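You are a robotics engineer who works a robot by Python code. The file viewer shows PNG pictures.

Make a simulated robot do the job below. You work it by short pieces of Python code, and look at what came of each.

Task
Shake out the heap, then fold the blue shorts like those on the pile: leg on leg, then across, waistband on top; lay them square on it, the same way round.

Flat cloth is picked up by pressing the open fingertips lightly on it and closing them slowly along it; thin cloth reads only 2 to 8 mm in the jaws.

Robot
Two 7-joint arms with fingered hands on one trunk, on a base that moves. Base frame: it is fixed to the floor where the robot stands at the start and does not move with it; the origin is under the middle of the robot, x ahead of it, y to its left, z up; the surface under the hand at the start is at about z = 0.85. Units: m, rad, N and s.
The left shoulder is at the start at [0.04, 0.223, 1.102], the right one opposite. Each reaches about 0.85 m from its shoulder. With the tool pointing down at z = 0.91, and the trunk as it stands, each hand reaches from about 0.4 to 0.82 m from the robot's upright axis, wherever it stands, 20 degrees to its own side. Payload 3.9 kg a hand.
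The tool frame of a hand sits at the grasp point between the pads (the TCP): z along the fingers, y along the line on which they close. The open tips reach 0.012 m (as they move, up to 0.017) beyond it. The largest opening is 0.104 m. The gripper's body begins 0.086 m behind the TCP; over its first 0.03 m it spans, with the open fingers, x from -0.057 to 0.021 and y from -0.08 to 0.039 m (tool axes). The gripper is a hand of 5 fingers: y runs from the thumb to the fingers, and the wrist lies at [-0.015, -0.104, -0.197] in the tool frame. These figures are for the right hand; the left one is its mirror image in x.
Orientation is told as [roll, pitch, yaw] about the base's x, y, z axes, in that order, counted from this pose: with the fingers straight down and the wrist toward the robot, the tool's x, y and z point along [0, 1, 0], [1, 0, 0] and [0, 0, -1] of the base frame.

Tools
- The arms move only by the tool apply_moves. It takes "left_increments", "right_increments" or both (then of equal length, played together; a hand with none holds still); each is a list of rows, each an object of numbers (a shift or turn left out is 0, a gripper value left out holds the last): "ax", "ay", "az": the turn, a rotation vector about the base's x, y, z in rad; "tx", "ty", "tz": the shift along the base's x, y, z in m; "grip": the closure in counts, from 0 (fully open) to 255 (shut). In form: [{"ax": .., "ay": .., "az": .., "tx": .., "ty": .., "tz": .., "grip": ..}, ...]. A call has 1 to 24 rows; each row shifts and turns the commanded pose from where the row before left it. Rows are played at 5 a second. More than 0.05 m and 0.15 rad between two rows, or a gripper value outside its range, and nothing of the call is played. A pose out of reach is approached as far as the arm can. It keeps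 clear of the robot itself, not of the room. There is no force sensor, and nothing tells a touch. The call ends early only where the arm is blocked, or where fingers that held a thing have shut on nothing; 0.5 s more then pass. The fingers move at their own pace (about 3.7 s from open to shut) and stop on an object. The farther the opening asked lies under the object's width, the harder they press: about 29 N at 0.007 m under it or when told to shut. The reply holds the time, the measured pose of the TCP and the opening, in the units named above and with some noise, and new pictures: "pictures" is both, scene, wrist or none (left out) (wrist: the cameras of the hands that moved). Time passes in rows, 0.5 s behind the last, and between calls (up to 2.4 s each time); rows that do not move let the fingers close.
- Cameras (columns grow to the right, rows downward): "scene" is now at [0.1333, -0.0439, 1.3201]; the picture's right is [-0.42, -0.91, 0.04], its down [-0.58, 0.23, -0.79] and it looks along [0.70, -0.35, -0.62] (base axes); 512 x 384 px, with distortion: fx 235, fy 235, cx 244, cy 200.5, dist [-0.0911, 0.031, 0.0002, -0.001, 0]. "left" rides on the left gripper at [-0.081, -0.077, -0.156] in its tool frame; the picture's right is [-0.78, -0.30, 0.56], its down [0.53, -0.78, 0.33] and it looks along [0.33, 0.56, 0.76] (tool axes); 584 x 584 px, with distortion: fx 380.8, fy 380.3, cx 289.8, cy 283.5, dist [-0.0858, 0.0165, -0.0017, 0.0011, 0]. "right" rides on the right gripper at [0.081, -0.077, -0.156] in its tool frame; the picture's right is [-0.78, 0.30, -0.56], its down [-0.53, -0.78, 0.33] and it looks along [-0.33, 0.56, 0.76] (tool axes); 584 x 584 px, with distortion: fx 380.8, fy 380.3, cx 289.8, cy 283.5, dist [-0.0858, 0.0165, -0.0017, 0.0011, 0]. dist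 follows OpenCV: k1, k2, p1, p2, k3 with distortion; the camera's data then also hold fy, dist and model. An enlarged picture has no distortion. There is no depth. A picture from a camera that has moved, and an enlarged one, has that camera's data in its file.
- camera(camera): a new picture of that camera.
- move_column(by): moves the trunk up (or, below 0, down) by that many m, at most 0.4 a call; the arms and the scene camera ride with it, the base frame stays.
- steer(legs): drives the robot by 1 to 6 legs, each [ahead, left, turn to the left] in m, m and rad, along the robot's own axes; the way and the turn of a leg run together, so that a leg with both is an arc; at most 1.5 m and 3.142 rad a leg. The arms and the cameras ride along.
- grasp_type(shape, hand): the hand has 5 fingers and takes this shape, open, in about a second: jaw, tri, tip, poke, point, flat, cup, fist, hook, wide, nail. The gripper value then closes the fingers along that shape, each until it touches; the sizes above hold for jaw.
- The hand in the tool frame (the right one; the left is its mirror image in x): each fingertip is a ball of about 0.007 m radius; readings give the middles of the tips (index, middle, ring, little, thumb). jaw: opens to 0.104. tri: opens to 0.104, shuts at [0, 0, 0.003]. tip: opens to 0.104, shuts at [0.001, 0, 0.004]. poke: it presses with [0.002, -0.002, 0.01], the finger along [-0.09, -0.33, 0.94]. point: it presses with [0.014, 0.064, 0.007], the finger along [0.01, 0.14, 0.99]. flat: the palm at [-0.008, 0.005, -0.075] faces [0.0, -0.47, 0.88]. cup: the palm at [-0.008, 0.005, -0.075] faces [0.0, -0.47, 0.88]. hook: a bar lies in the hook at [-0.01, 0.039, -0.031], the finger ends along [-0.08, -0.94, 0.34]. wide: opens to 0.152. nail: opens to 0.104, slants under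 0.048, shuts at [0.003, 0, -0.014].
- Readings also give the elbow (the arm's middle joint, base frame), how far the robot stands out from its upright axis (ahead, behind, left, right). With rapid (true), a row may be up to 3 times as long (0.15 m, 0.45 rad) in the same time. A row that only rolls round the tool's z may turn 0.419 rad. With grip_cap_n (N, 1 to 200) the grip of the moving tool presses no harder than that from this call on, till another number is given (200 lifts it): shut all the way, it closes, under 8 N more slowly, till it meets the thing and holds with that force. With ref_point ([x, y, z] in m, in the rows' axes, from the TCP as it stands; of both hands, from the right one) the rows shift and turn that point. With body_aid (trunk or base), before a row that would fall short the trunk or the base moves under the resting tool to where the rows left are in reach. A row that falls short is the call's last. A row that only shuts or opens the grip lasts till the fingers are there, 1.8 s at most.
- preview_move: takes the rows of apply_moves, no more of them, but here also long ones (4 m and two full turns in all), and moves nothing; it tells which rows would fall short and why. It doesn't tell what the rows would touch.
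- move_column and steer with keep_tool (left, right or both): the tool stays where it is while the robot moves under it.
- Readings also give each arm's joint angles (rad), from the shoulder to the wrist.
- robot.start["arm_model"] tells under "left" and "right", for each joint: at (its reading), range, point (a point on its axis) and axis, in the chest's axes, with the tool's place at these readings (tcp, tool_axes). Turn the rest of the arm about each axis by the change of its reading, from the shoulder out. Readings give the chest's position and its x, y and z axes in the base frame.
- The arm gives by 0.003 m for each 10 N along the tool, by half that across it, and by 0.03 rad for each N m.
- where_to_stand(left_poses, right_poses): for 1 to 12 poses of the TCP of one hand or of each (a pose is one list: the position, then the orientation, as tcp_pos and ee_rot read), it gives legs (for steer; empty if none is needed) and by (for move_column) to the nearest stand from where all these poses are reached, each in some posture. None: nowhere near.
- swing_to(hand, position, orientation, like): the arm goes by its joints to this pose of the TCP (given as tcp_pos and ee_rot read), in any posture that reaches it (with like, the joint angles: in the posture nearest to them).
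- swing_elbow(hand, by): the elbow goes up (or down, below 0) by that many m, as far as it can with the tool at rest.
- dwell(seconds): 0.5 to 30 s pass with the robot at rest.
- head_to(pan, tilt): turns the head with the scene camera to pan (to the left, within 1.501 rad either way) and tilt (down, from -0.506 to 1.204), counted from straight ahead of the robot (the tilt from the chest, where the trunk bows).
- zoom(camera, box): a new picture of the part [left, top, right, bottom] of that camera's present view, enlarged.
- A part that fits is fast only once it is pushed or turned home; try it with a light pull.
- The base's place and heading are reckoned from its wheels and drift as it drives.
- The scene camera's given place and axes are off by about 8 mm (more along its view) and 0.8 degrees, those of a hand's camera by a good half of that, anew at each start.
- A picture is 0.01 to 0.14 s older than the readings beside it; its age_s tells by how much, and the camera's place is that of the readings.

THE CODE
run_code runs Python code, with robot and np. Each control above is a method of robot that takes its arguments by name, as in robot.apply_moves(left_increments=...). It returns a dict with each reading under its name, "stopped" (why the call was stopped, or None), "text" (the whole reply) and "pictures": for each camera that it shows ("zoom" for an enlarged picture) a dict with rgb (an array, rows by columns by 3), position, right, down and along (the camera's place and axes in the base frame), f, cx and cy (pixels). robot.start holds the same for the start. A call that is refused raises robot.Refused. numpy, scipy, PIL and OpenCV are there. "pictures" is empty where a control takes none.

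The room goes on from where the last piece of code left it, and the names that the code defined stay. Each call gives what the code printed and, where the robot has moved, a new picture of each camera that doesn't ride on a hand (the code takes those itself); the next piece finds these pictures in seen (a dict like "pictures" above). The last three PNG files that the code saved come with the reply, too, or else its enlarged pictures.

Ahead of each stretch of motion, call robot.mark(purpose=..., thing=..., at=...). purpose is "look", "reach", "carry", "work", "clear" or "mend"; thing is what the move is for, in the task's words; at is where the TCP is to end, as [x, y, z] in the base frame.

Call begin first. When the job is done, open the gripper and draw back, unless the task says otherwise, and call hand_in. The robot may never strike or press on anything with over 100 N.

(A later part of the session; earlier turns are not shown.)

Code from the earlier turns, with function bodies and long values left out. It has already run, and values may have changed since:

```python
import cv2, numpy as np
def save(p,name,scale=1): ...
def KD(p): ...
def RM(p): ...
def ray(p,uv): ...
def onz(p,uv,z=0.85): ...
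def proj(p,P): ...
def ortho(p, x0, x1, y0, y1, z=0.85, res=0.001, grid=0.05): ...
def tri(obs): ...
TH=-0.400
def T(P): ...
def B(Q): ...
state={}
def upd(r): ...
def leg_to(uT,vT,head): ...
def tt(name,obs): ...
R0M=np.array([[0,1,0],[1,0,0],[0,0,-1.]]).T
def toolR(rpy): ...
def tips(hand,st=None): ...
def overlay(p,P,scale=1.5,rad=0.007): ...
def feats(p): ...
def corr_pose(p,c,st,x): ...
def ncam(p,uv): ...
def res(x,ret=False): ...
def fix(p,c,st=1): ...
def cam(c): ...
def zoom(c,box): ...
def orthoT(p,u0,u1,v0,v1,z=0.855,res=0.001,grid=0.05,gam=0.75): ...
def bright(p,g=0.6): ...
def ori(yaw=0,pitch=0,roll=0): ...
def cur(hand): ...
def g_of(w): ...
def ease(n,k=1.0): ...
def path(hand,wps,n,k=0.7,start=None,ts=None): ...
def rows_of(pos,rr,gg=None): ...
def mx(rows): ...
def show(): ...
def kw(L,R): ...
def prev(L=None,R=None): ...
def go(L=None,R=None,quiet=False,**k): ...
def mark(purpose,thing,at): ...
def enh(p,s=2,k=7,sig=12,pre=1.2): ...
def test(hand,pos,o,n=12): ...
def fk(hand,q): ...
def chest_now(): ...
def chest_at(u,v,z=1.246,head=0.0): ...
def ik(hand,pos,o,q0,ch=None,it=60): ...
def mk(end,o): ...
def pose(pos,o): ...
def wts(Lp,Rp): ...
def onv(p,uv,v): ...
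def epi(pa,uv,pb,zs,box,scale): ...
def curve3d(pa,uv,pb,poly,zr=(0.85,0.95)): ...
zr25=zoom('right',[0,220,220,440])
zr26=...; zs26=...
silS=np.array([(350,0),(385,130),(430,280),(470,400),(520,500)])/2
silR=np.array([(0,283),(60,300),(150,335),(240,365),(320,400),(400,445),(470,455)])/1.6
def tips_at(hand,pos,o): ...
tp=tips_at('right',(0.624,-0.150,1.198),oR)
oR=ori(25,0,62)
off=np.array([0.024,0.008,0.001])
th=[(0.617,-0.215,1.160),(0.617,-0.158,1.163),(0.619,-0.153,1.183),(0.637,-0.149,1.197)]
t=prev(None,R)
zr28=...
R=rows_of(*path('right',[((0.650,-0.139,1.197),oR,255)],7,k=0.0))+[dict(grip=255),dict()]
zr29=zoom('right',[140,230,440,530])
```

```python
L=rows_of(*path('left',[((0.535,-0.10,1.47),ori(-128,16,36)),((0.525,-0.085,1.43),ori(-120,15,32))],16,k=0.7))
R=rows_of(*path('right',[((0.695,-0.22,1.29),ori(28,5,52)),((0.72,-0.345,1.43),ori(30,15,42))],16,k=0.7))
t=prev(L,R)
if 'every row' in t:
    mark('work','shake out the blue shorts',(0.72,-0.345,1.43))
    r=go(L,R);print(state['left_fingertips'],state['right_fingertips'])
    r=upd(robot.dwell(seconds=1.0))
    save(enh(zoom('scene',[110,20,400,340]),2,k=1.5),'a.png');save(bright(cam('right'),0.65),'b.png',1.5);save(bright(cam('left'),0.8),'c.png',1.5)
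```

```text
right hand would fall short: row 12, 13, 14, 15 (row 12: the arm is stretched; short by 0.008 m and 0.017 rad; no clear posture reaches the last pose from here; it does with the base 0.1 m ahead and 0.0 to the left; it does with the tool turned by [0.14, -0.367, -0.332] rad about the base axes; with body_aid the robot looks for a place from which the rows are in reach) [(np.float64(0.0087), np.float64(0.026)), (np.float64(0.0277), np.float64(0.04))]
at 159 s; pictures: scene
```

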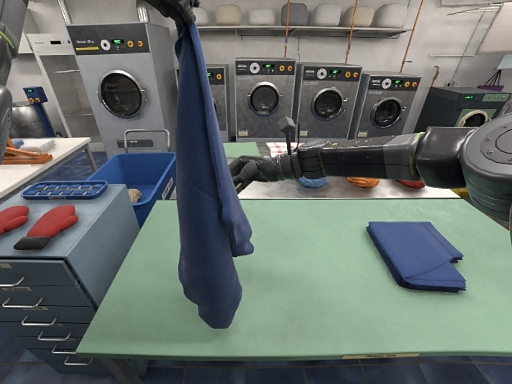

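```python
L=rows_of(*path('left',[((0.52,-0.10,1.47),ori(-128,16,36)),((0.495,-0.085,1.42),ori(-120,15,30))],16,k=0.7))
R=rows_of(*path('right',[((0.665,-0.22,1.29),ori(24,8,50)),((0.665,-0.363,1.42),ori(22,20,36))],16,k=0.7))
t=prev(L,R)
if 'every row' in t:
    mark('work','shake out the blue shorts',(0.665,-0.363,1.42))
    r=go(L,R);print(state['left_fingertips'],state['right_fingertips'])
    r=upd(robot.dwell(seconds=1.0))
    save(enh(zoom('scene',[110,20,400,340]),2,k=1.5),'a.png');save(bright(cam('right'),0.65),'b.png',1.5);save(bright(cam('left'),0.8),'c.png',1.5)
```

```text
every row is in reach [(np.float64(0.0104), np.float64(0.026)), (np.float64(0.0275), np.float64(0.052))]
left [ 0.4948 -0.0868  1.4198] yaw -120.5 pitch 15.0 roll 30.0 w 0.0 q [1.789, 0.604, -0.757, 1.358, 2.234, -1.634, -1.03] elb [0.3583 0.2003 1.321 ]
right [ 0.6648 -0.3634  1.4204] yaw 22.0 pitch 19.9 roll 36.3 w 0.0 q [2.494, 0.572, -2.442, 1.054, 0.042, 0.904, 2.838] elb [ 0.2798 -0.5874  1.463 ]
base [ 0.0793 -0.1994] 0.012 chest [ 0.0555 -0.2002  1.2475] [-0.362, 0.029] stopped None t 164.1
[[-0.0073, 0.0132, 0.0064], [0.0118, -0.0017, 0.0], [0.0281, 0.0009, 0.0015], [0.0429, 0.0025, -0.0127], [-0.0054, -0.0011, 0.0003]] [[0.008, 0.0098, 0.0039], [-0.0102, -0.0098, -0.0024], [-0.0277, 0.0006, 0.0], [-0.0437, 0.0011, -0.0117], [-0.0018, 0.0111, -0.0054]]
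at 166 s; pictures: scene, a.png, b.png, c.png
```

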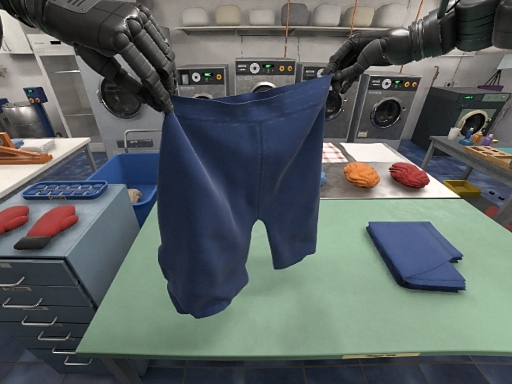

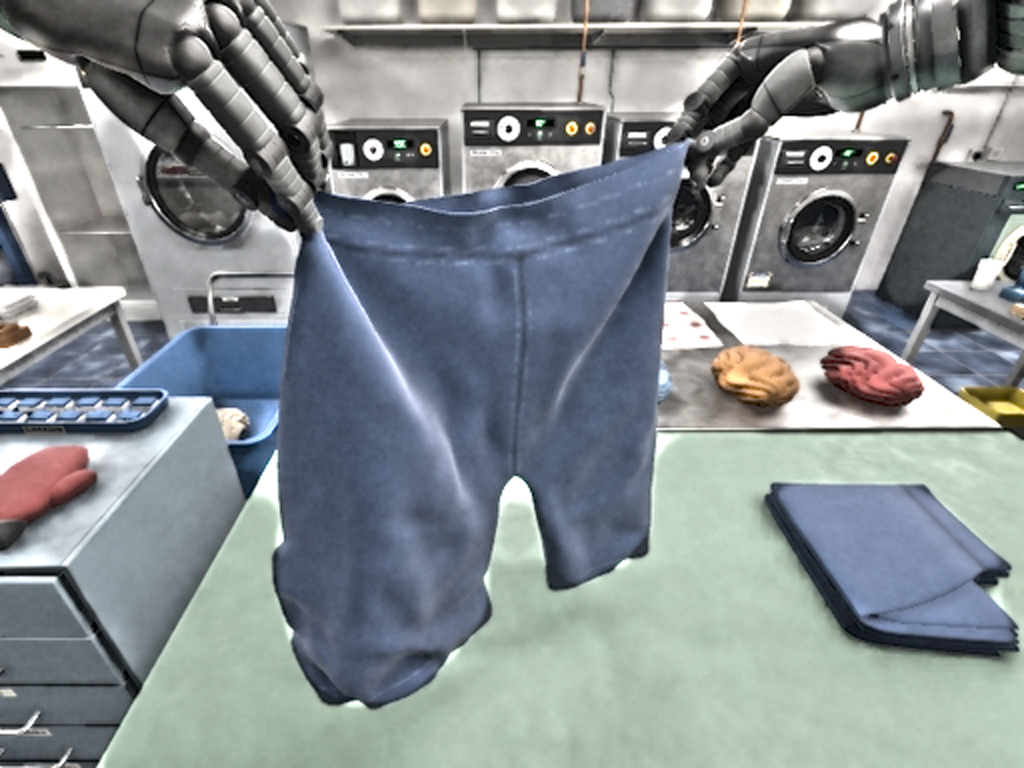

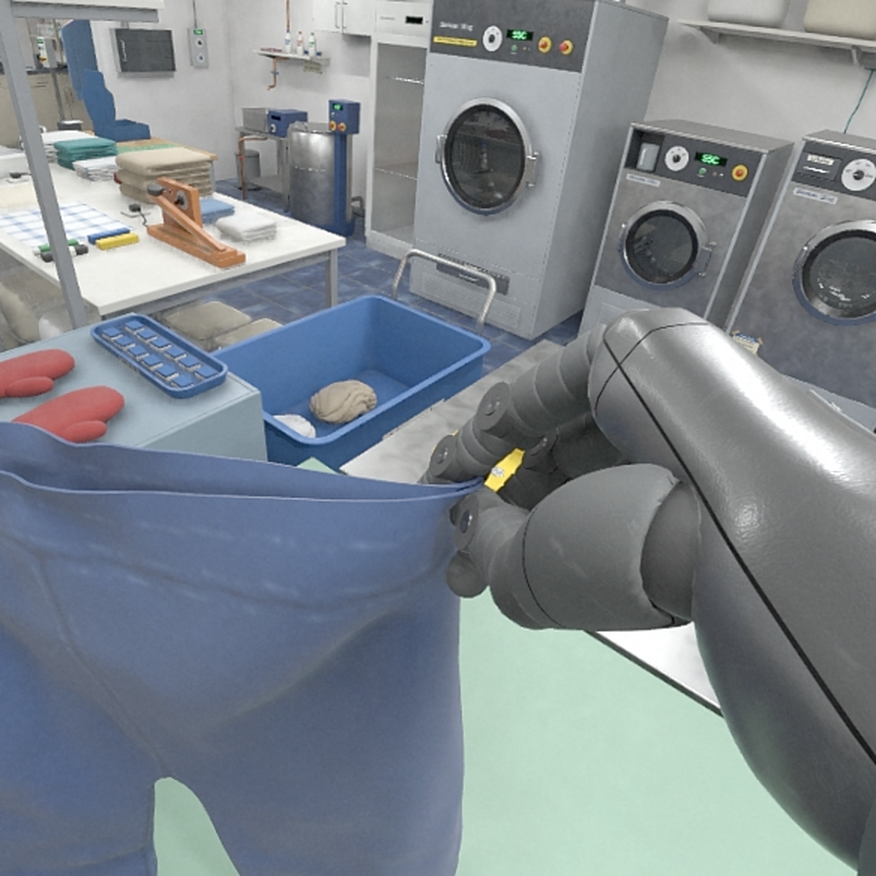

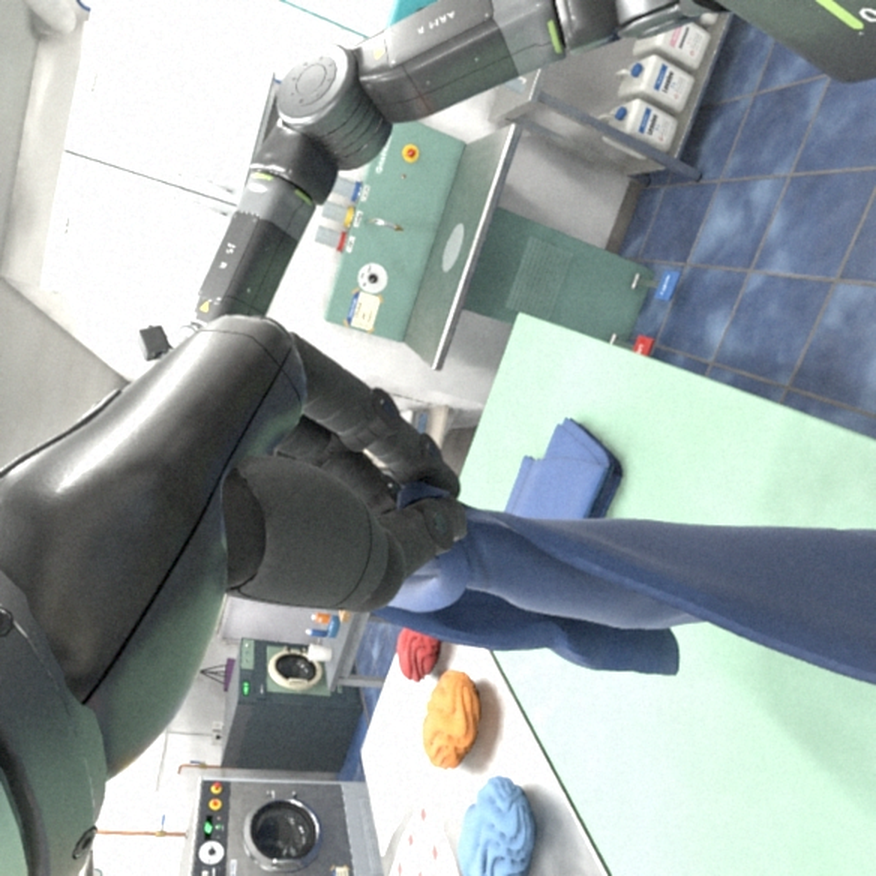

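```python
save(enh(zoom('scene',[145,220,325,330]),2,k=2),'a.png');save(enh(zoom('right',[230,250,410,430]),1.5,k=1.5),'b.png');save(bright(zoom('scene',[300,45,380,105]),0.5),'c.png',2)
print(state['right_fingertips'])
```

```text
[[0.008, 0.0098, 0.0039], [-0.0102, -0.0098, -0.0024], [-0.0277, 0.0006, 0.0], [-0.0437, 0.0011, -0.0117], [-0.0018, 0.0111, -0.0054]]
at 170 s; pictures: a.png, b.png, c.png
```

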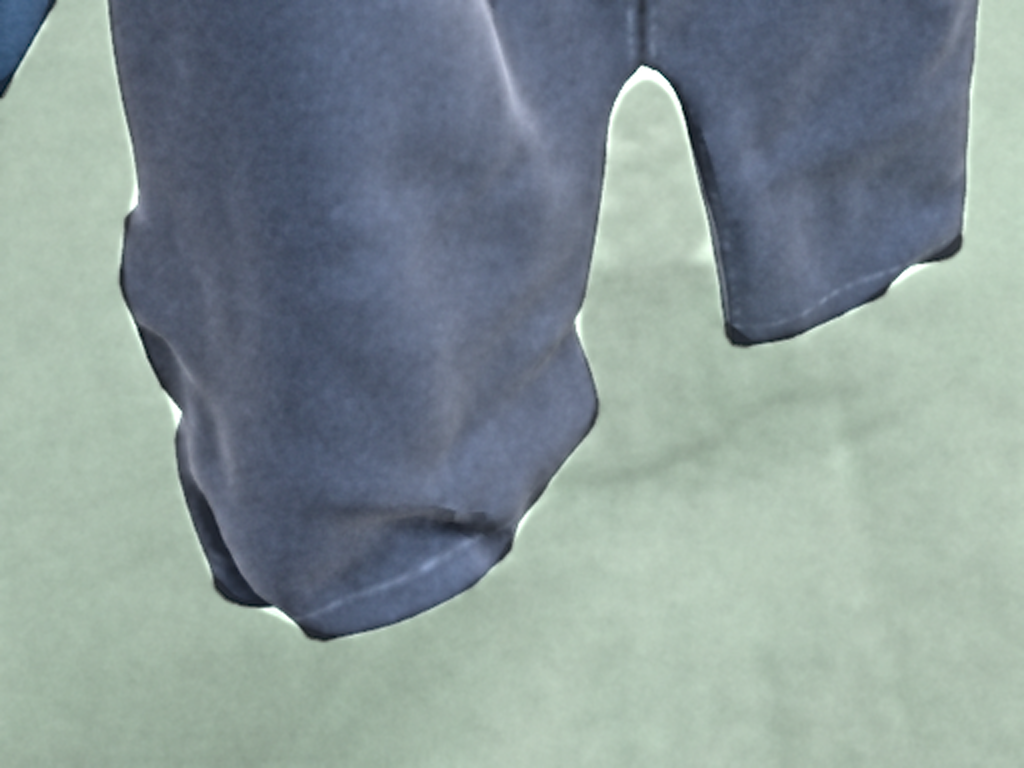

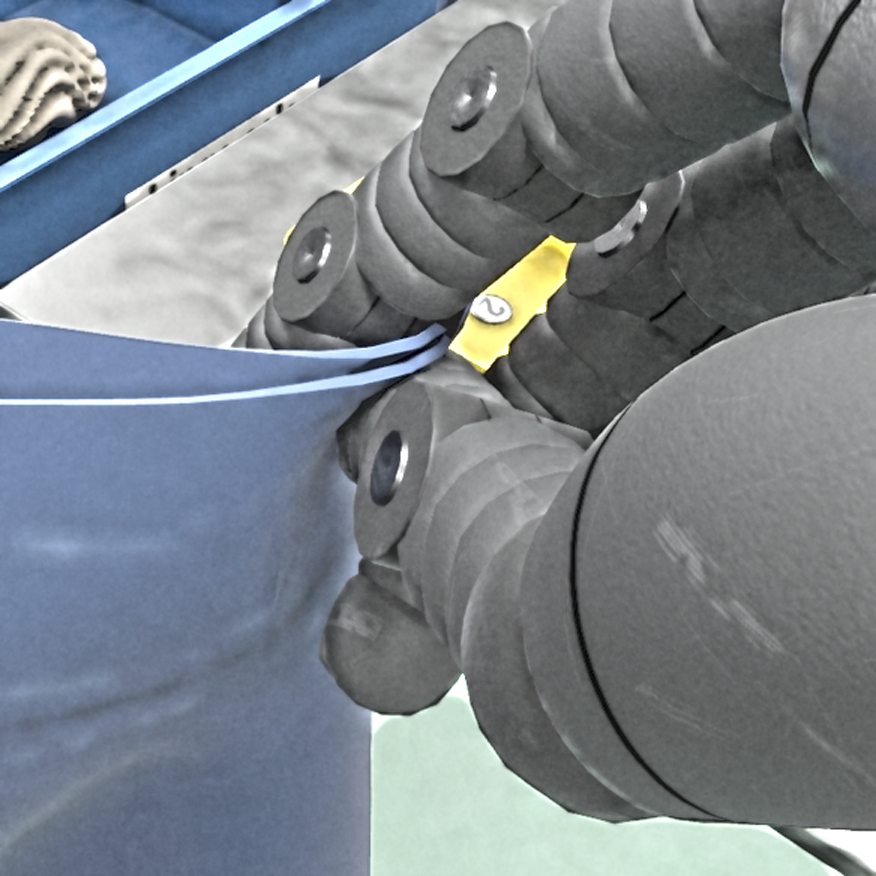

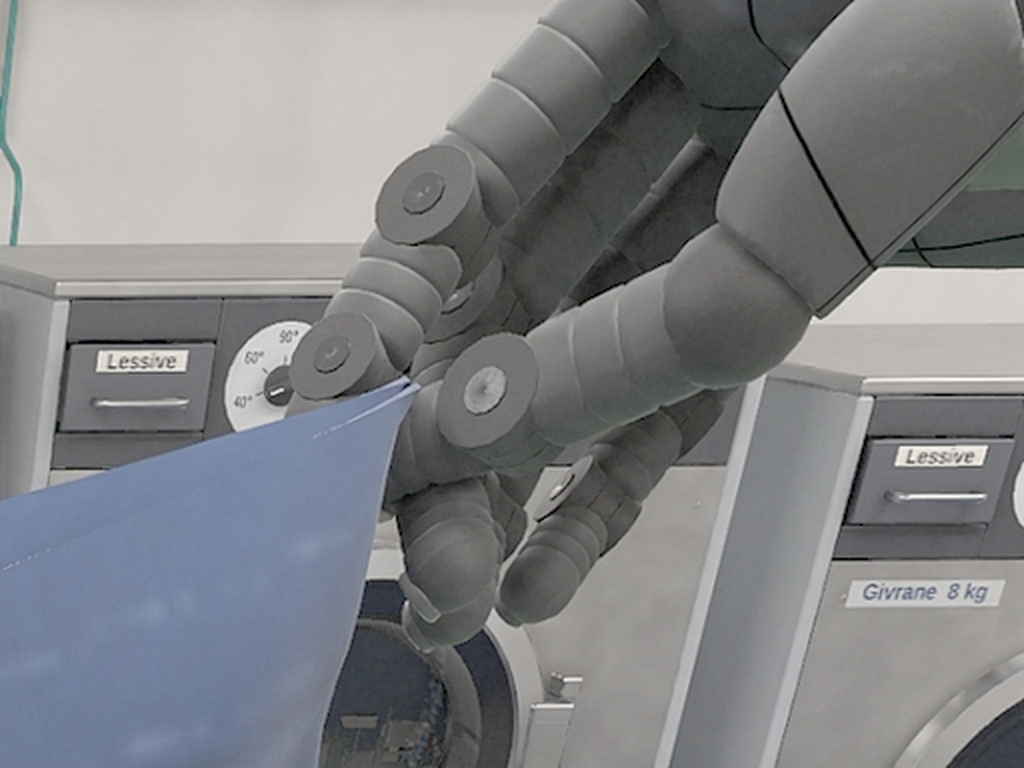

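```python
def row(d): d=B(d);return dict(tx=float(d[0]),ty=float(d[1]),tz=float(d[2]))
n=np.array([0.85,0.52,0]);a_=np.array([0.52,-0.85,0])
d=-0.075*n+np.array([0,0,0.075])
pre=np.array([0,0,-0.02])
L=[row(pre+0.007*a_),dict()];R=[row(pre-0.007*a_),dict()]
for k in range(3):
    for rows in (L,R): rows+=[row(d),dict(),row(-d),dict()]
t=prev(L,R)
if 'every row' in t:
    mark('work','shake out the blue shorts',(0.66,-0.357,1.40))
    r=go(L,R,rapid=True,pictures='scene');print(state['left_fingertips'],state['right_fingertips'])
    save(bright(r['pictures']['scene'],0.6),'b.png',1.5)
    r=upd(robot.dwell(seconds=1.5))
    save(enh(zoom('scene',[110,40,400,340]),2,k=1.5),'a.png');save(enh(zoom('scene',[135,220,325,340]),2,k=2),'c.png')
```

```text
every row is in reach [(np.float64(0.1059), np.float64(0.0)), (np.float64(0.1059), np.float64(0.0))]
left [ 0.5032 -0.0905  1.3978] yaw -120.5 pitch 15.1 roll 30.0 w 0.0 q [1.744, 0.623, -0.784, 1.398, 2.232, -1.592, -1.061] elb [0.3572 0.2053 1.309 ]
right [ 0.6663 -0.3542  1.3983] yaw 22.0 pitch 19.8 roll 36.3 w 0.0 q [2.44, 0.628, -2.328, 1.133, -0.094, 0.833, 2.892] elb [ 0.2848 -0.6016  1.448 ]
base [ 0.0792 -0.1994] 0.012 chest [ 0.0558 -0.2001  1.2483] [-0.362, 0.029] stopped None t 177.0
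[[-0.0073, 0.0132, 0.0064], [0.0118, -0.0017, 0.0], [0.0281, 0.0009, 0.0015], [0.0429, 0.0025, -0.0127], [-0.0054, -0.0011, 0.0003]] [[0.0084, 0.0096, 0.0051], [-0.0102, -0.0098, -0.0024], [-0.0277, 0.0006, 0.0], [-0.0437, 0.0011, -0.0117], [-0.0018, 0.0111, -0.0054]]
at 180 s; pictures: scene, b.png, a.png, c.png
```

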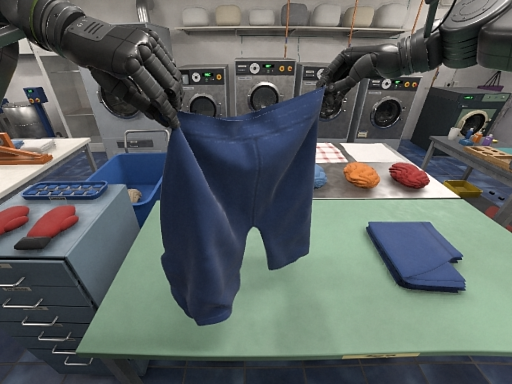

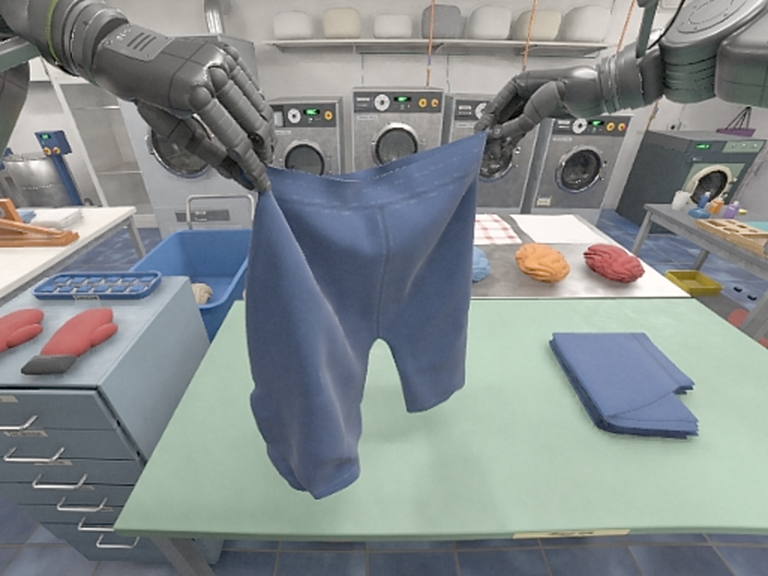

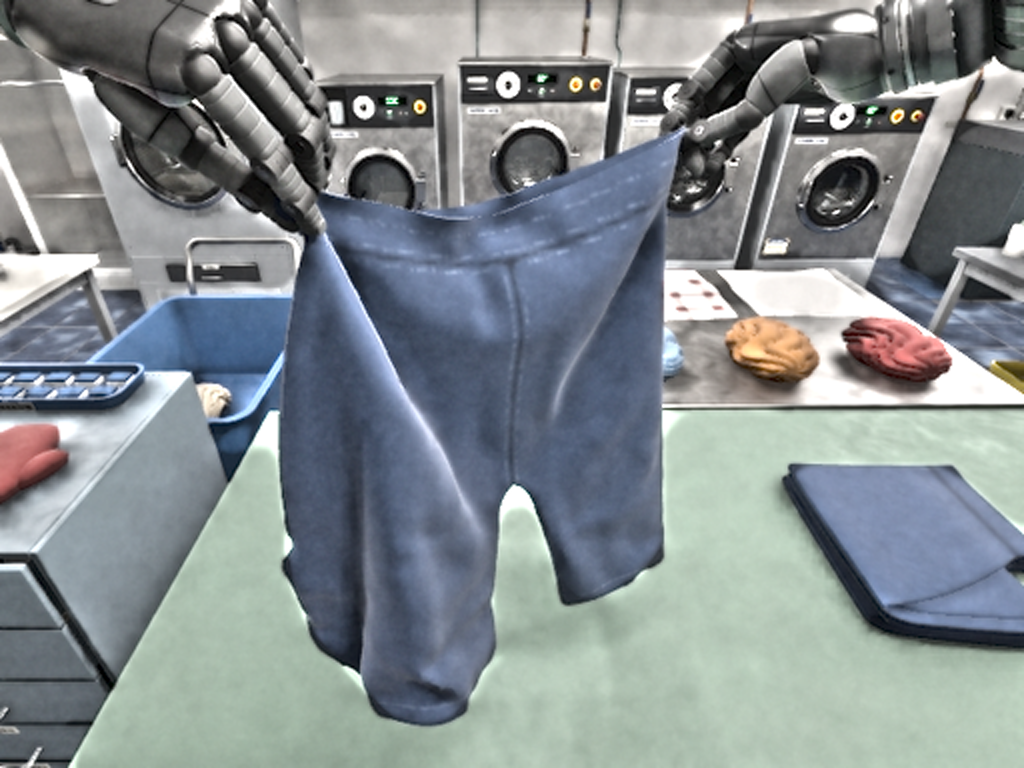

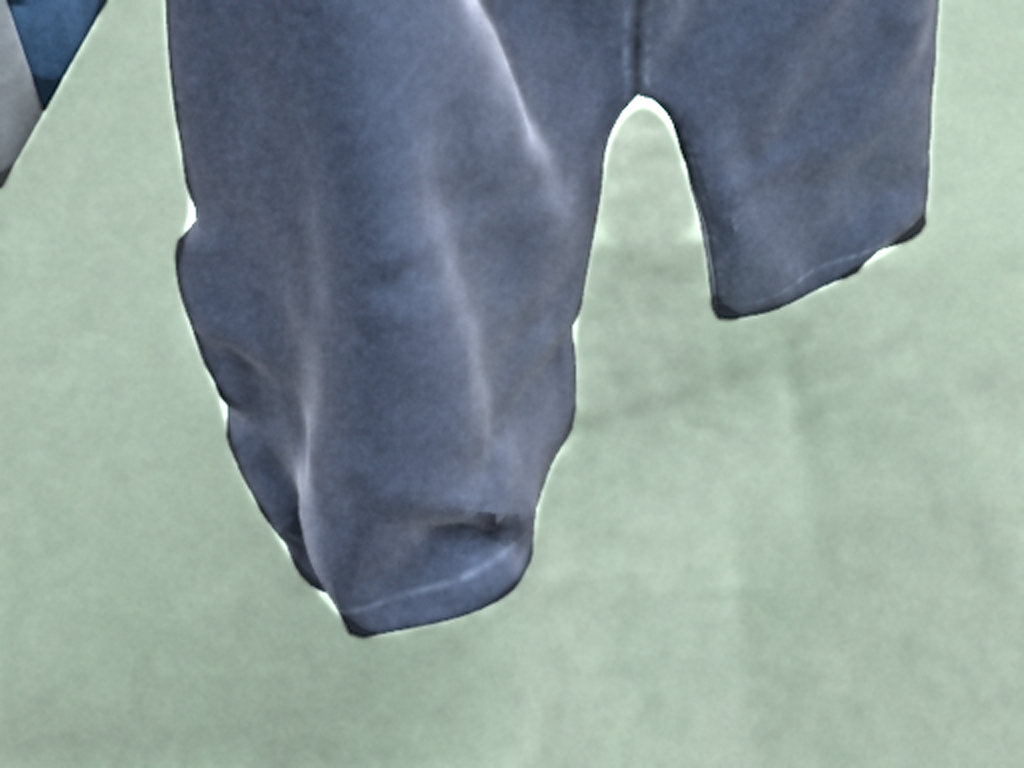

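```python
lg=leg_to(0.165,-0.36,TH);print(lg)
mark('carry','blue shorts, to spread them on the table',(0.87,-0.48,1.38))
r=upd(robot.steer(legs=[lg]));show()
def inline(vL,vR,z,uL=0.53,uR=0.868): return (uL,vL,z),(uR,vR,z)
pl,pr=cur('left')[0],cur('right')[0];c=(pl+pr)/2
def pair(c,phi,d=0.335):
    a=np.array([np.cos(np.radians(phi)),np.sin(np.radians(phi)),0]);return np.array(c)-a*d/2,np.array(c)+a*d/2
p1=pair((0.685,-0.43,1.39),-30,0.325);p2=pair((0.70,-0.47,1.38),0,0.335)
for oLf,oRf in [((-90,15,15),(52,25,-12)),((-80,20,10),(45,25,-12))]:
    L=rows_of(*path('left',[(p1[0],ori(-105,15,22)),(p2[0],ori(*oLf))],14,k=0.8,ts=[0.5,1]))
    R=rows_of(*path('right',[(p1[1],ori(38,22,12)),(p2[1],ori(*oRf))],14,k=0.8,ts=[0.5,1]))
    t=prev(L,R)
```

```text
[0.08474177111051573, -0.16115340459090882, -0.01200000000000001]
left [ 0.5881 -0.255   1.3977] yaw -120.9 pitch 15.0 roll 30.0 w 0.0 q [1.742, 0.627, -0.782, 1.403, 2.234, -1.592, -1.059] elb [0.4455 0.0429 1.308 ]
right [ 0.7497 -0.5199  1.3991] yaw 21.6 pitch 19.9 roll 36.3 w 0.0 q [2.442, 0.628, -2.328, 1.134, -0.094, 0.831, 2.894] elb [ 0.3667 -0.7646  1.448 ]
base [ 0.1655 -0.3605] -0.002 chest [ 0.141  -0.3615  1.2483] [-0.362, 0.029] stopped None t 181.8
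every row is in reach [(np.float64(0.0232), np.float64(0.057)), (np.float64(0.0141), np.float64(0.087))]
every row is in reach [(np.float64(0.0232), np.float64(0.089)), (np.float64(0.0141), np.float64(0.087))]
at 182 s; pictures: scene
```

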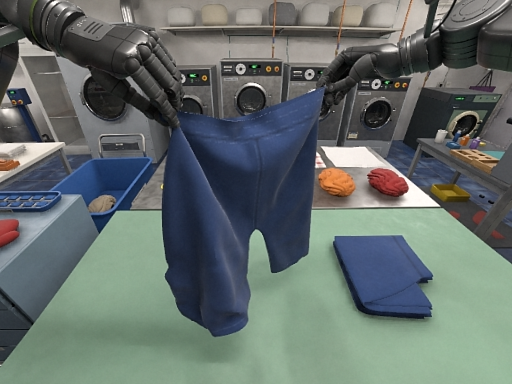

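```python
p2=pair((0.70,-0.48,1.36),0,0.342)
oL=ori(-90,15,15);oR=ori(55,22,-12)
L=rows_of(*path('left',[(p1[0],ori(-105,15,22)),(p2[0],oL)],14,k=0.8,ts=[0.5,1]))
R=rows_of(*path('right',[(p1[1],ori(38,22,12)),(p2[1],oR)],14,k=0.8,ts=[0.5,1]))
q=pair((0.70,-0.24,1.12),0,0.342)
L2=rows_of(*path('left',[(q[0],ori(-90,15,18))],12,start=(p2[0],oL)));R2=rows_of(*path('right',[(q[1],ori(55,15,-18))],10,start=(p2[1],oR)))
t=prev(L+L2[:0]+rows_of(*path('left',[(q[0],ori(-90,15,18))],10,start=(p2[0],oL))),R+R2)
if 'every row' in t:
    r=go(L,R);print(state['left_fingertips'],state['right_fingertips'])
    save(bright(cam('right'),0.65),'b.png',1.5);save(bright(cam('left'),0.8),'c.png',1.5);save(bright(cam('scene'),0.6),'a.png',2)
```

```text
every row is in reach [(np.float64(0.0469), np.float64(0.057)), (np.float64(0.0469), np.float64(0.087))]
left [ 0.5283 -0.48    1.3603] yaw -90.3 pitch 14.8 roll 15.2 w 0.0 q [1.96, 0.283, -1.131, 1.656, 1.808, -1.133, -0.068] elb [ 0.471  -0.0636  1.377 ]
right [ 0.8709 -0.4797  1.3603] yaw 54.9 pitch 22.1 roll -12.1 w 0.0 q [2.1, 0.208, -2.103, 0.424, -0.379, 1.007, 2.229] elb [ 0.4637 -0.6345  1.402 ]
base [ 0.1655 -0.3604] -0.002 chest [ 0.1409 -0.3616  1.2485] [-0.362, 0.029] stopped None t 188.3
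[[-0.0073, 0.0132, 0.0064], [0.0118, -0.0017, 0.0], [0.0281, 0.0009, 0.0015], [0.0429, 0.0025, -0.0127], [-0.0054, -0.0011, 0.0003]] [[0.0085, 0.0114, 0.005], [-0.0102, -0.0098, -0.0024], [-0.0277, 0.0006, 0.0], [-0.0437, 0.0011, -0.0117], [-0.0018, 0.0111, -0.0054]]
at 190 s; pictures: scene, b.png, c.png, a.png
```

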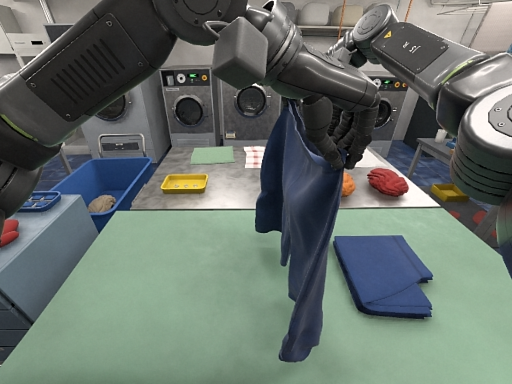

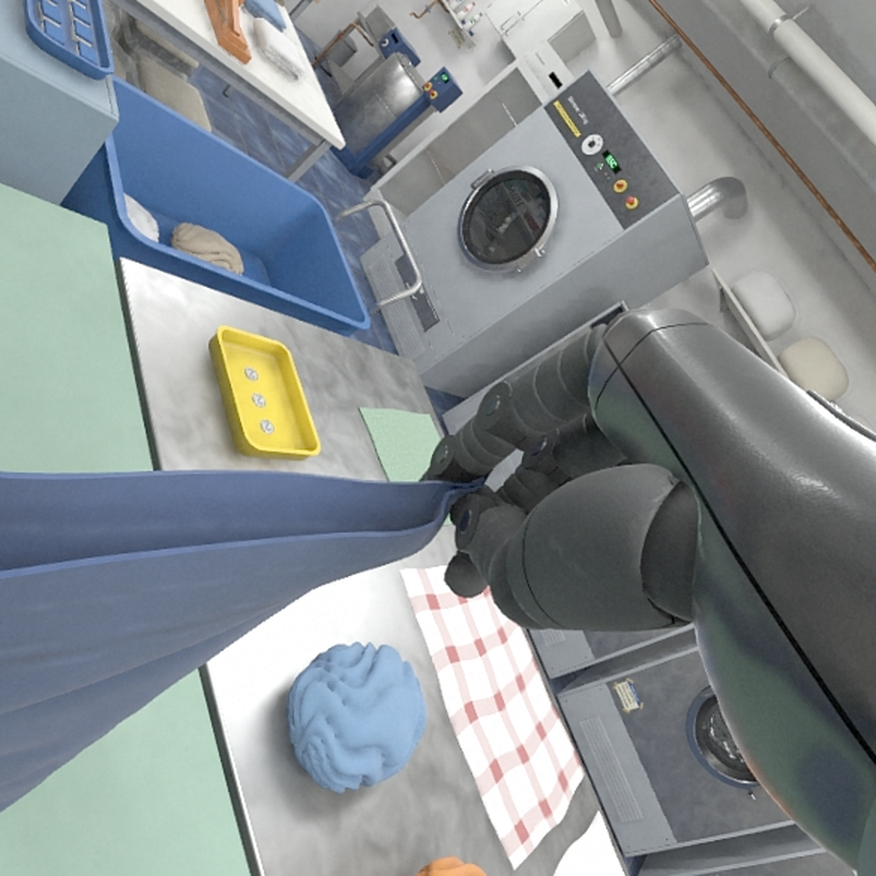

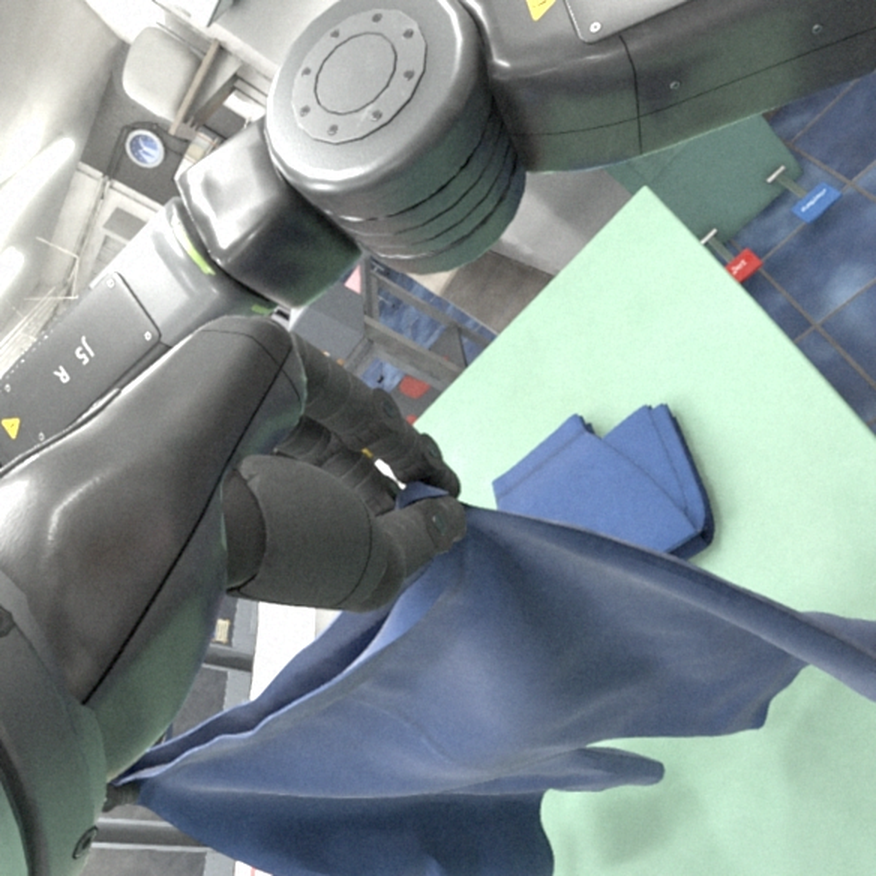

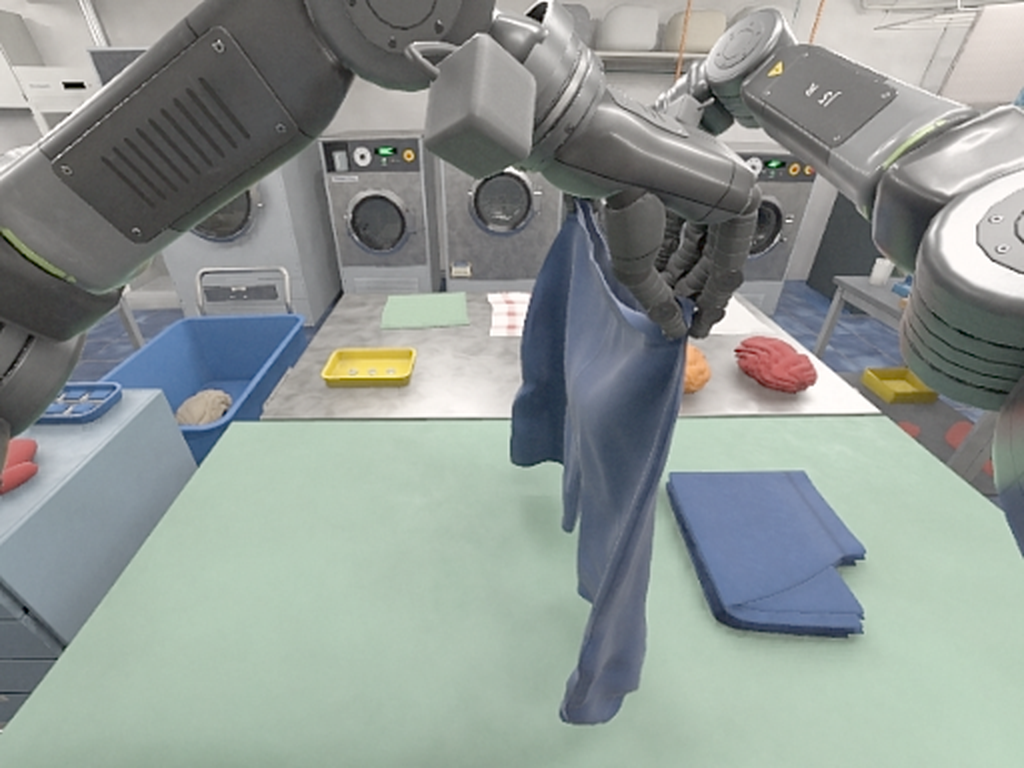

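```python
S30=cam('scene');L30=cam('left')
tt('far outer',[(S30,(512,463),2),(L30,(553,868),1.5)])
tt('far inner',[(S30,(568,530),2),(L30,(663,772),1.5)])
tt('near inner',[(S30,(585,600),2),(L30,(765,727),1.5)])
for z in (0.9,0.92): print(T(onz(S30,np.array([(565,718),(600,724),(640,690)])/2,z)))
L=rows_of(*path('left',[((0.517,-0.48,1.36),oL)],3))
r=go(L)
r=upd(robot.dwell(seconds=1.0))
save(bright(cam('right'),0.65),'b.png',1.5);save(bright(cam('left'),0.8),'c.png',1.5);save(bright(zoom('scene',[200,80,400,384]),0.55),'a.png',2)
```

```text
far outer [ 0.8953 -0.4126  0.922 ] [0.0118 0.0118]
far inner [ 0.7451 -0.48    0.9112] [0.0022 0.0022]
near inner [ 0.6505 -0.4952  0.8686] [0.0032 0.0032]
[[ 0.4807 -0.4451  0.9   ]
 [ 0.4736 -0.4835  0.9   ]
 [ 0.5093 -0.5375  0.9   ]]
[[ 0.473  -0.4422  0.92  ]
 [ 0.4662 -0.4792  0.92  ]
 [ 0.5006 -0.5315  0.92  ]]
left [ 0.5185 -0.4796  1.3601] yaw -89.8 pitch 15.2 roll 15.2 w 0.0 q [1.965, 0.293, -1.129, 1.696, 1.794, -1.122, -0.019] elb [ 0.4694 -0.0599  1.378 ]
right [ 0.8705 -0.4794  1.3602] yaw 54.9 pitch 22.1 roll -12.0 w 0.0 q [2.1, 0.208, -2.103, 0.424, -0.377, 1.007, 2.231] elb [ 0.4637 -0.6345  1.403 ]
base [ 0.1655 -0.3604] -0.002 chest [ 0.141  -0.3614  1.2485] [-0.362, 0.029] stopped None t 193.2
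at 196 s; pictures: scene, b.png, c.png, a.png
```

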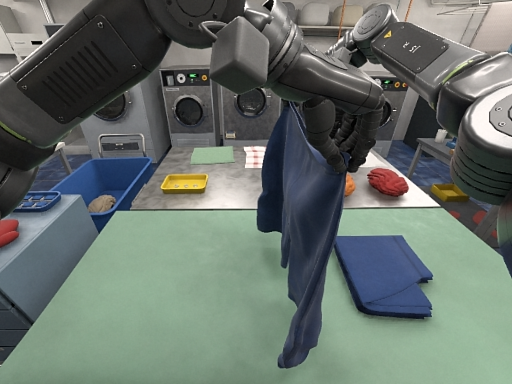

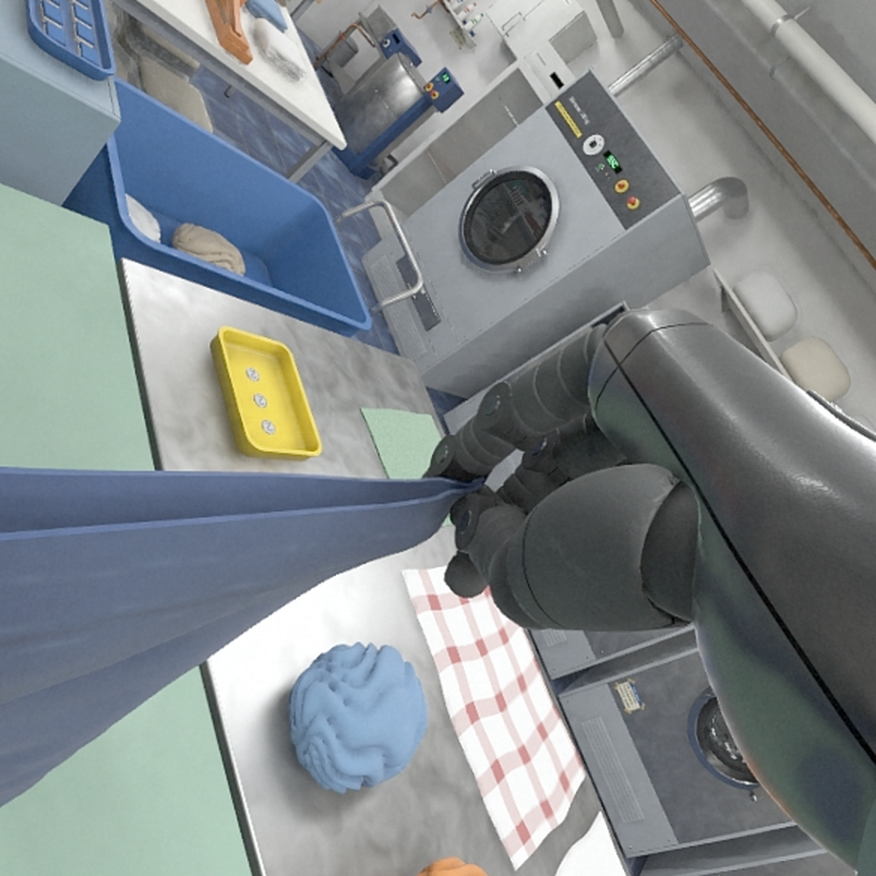

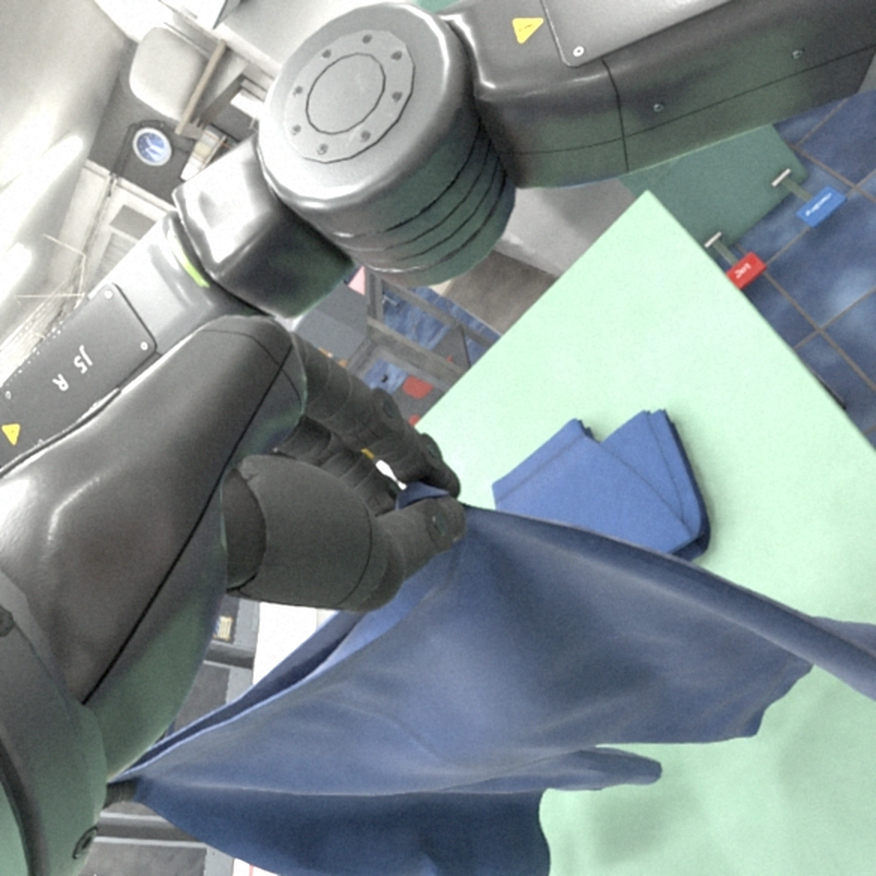

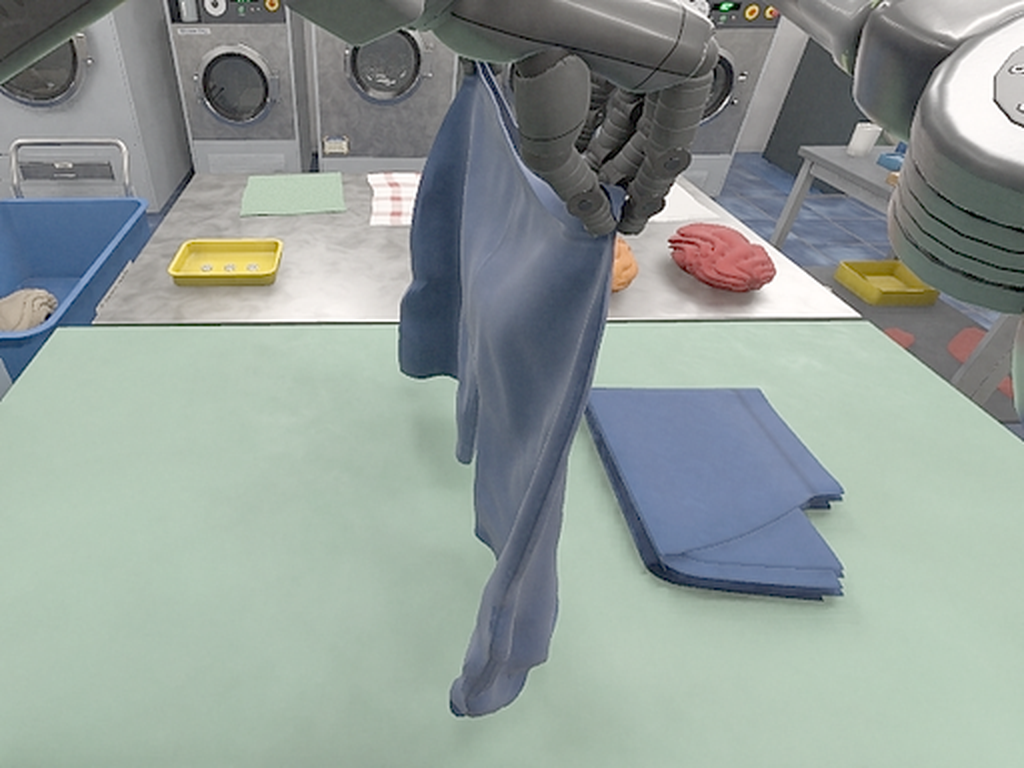

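```python
q=pair((0.70,-0.225,1.125),0,0.350)
L=rows_of(*path('left',[((0.522,-0.455,1.325),oL),(q[0],ori(-88,15,16))],11,k=0.35))
R=rows_of(*path('right',[((0.872,-0.455,1.325),oR),(q[1],ori(55,15,-18))],11,k=0.35))
t=prev(L,R)
if 'every row' in t:
    mark('work','spread the blue shorts flat',(0.875,0.0,0.885))
    r=go(L,R)
    save(bright(cam('left'),0.8),'c.png',1.5);save(bright(zoom('scene',[100,130,400,384]),0.55),'a.png',2)
```

```text
every row is in reach [(np.float64(0.0378), np.float64(0.005)), (np.float64(0.0378), np.float64(0.02))]
left [ 0.5236 -0.2229  1.1241] yaw -88.1 pitch 15.1 roll 15.9 w 0.0 q [1.328, 1.232, -1.152, 2.255, 1.897, -0.855, -0.665] elb [0.3014 0.1654 1.226 ]
right [ 0.8755 -0.2225  1.1238] yaw 54.9 pitch 14.9 roll -18.1 w 0.0 q [1.707, -0.297, -2.018, 0.314, -0.962, 0.597, 2.632] elb [ 0.4845 -0.4705  1.281 ]
base [ 0.1655 -0.3604] -0.002 chest [ 0.1406 -0.3588  1.2487] [-0.362, 0.029] stopped None t 200.2
at 201 s; pictures: scene, c.png, a.png
```

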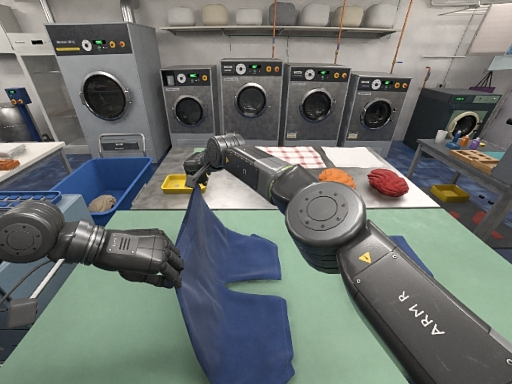

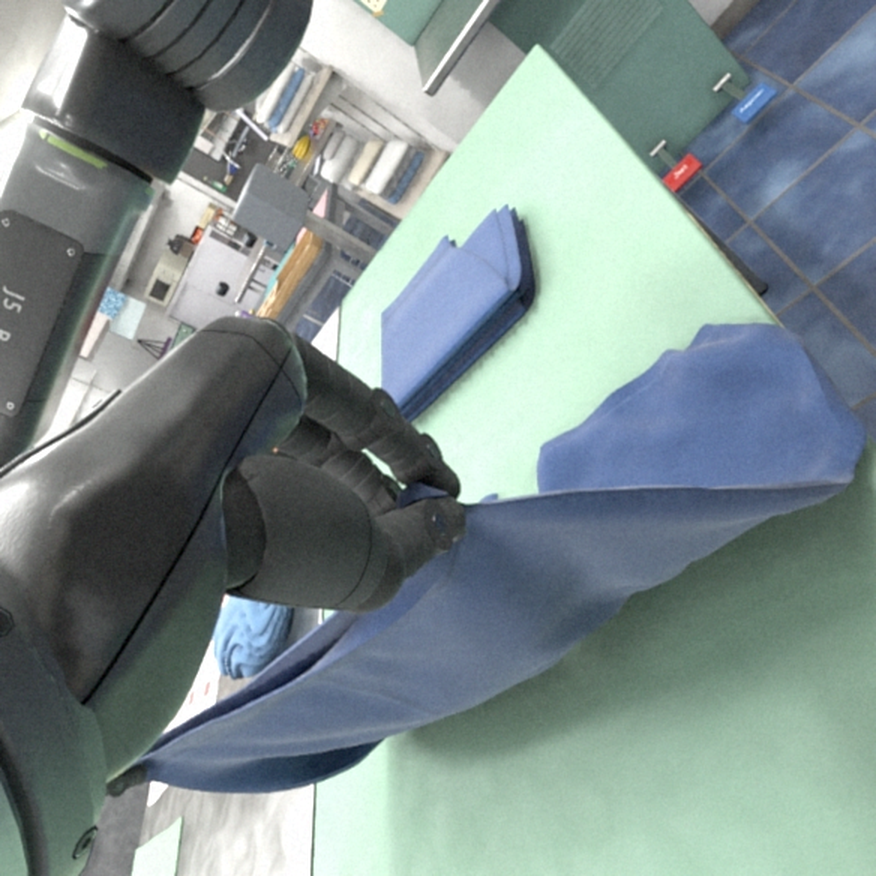

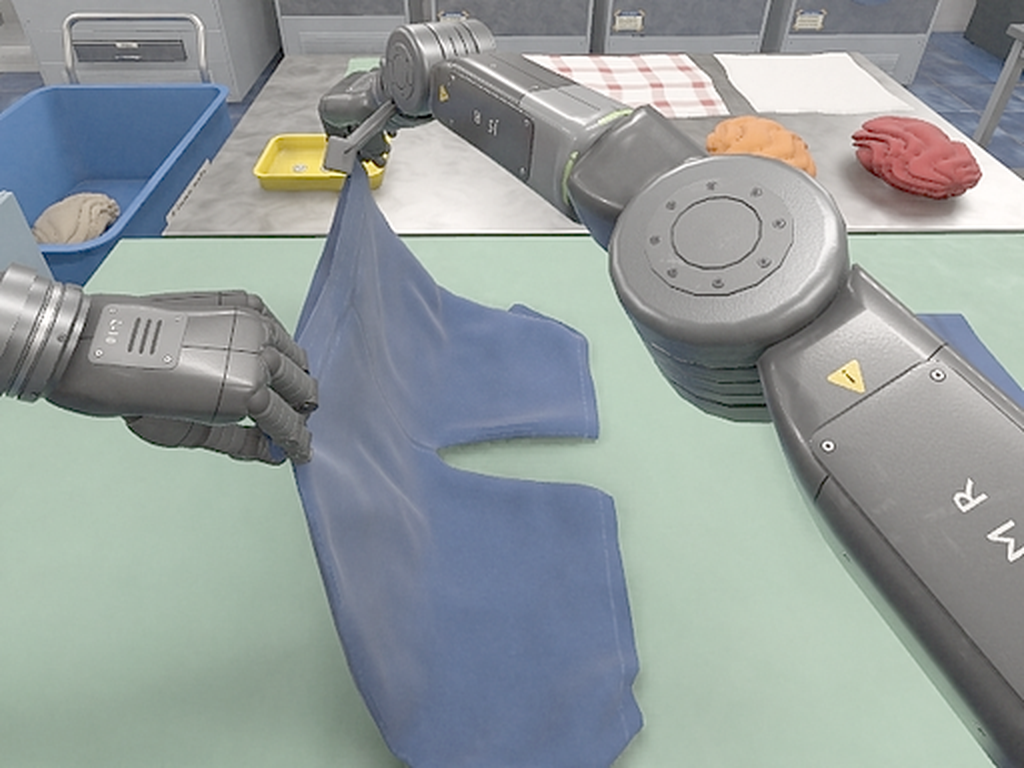

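```python
lg=leg_to(0.205,-0.13,TH);print(lg)
r=upd(robot.steer(legs=[lg],keep_tool='both'));show()
q=pair((0.705,0.04,0.888),0,0.350)
for oLf,oRf in [((-88,18,14),(60,0,-20)),((-88,18,14),(50,5,-20))]:
    L=rows_of(*path('left',[(q[0],ori(*oLf))],12,k=0.5))
    R=rows_of(*path('right',[(q[1],ori(*oRf))],12,k=0.5))
    t=prev(L,R)
save(bright(cam('left'),0.8),'c.png',1.5)
```

```text
[0.03925932130209469, 0.23043602901301252, 0.0020000000000000018]
left [ 0.5242 -0.2224  1.1239] yaw -88.0 pitch 14.9 roll 15.7 w 0.0 q [1.461, 0.454, -1.326, 2.239, 1.108, -0.972, 0.286] elb [0.5178 0.2211 1.22  ]
right [ 0.8759 -0.2238  1.1249] yaw 55.1 pitch 15.1 roll -18.5 w 0.0 q [1.969, 0.452, -2.175, 1.262, -1.061, 0.346, 2.724] elb [ 0.5004 -0.48    1.355 ]
base [ 0.2099 -0.1269] 0.005 chest [ 0.1794 -0.1295  1.2495] [-0.364, 0.028] stopped None t 206.4
right hand would fall short: row 10, 11, 12 (row 10: joint 2 at its end (1 is at the shoulder); short by 0.029 m and 0.017 rad; the last pose is in reach with the trunk moved by -0.15 m; with body_aid the robot looks for a place from which the rows are in reach) [(np.float64(0.0375), np.float64(0.007)), (np.float64(0.0377), np.float64(0.03))]
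right hand would fall short: row 10, 11, 12 (row 10: the arm would meet the robot's body; short by 0.011 m and 0.0 rad; the last pose is in reach with the trunk moved by -0.25 m; with body_aid the robot looks for a place from which the rows are in reach) [(np.float64(0.0375), np.float64(0.007)), (np.float64(0.0377), np.float64(0.021))]
at 207 s; pictures: scene, c.png
```

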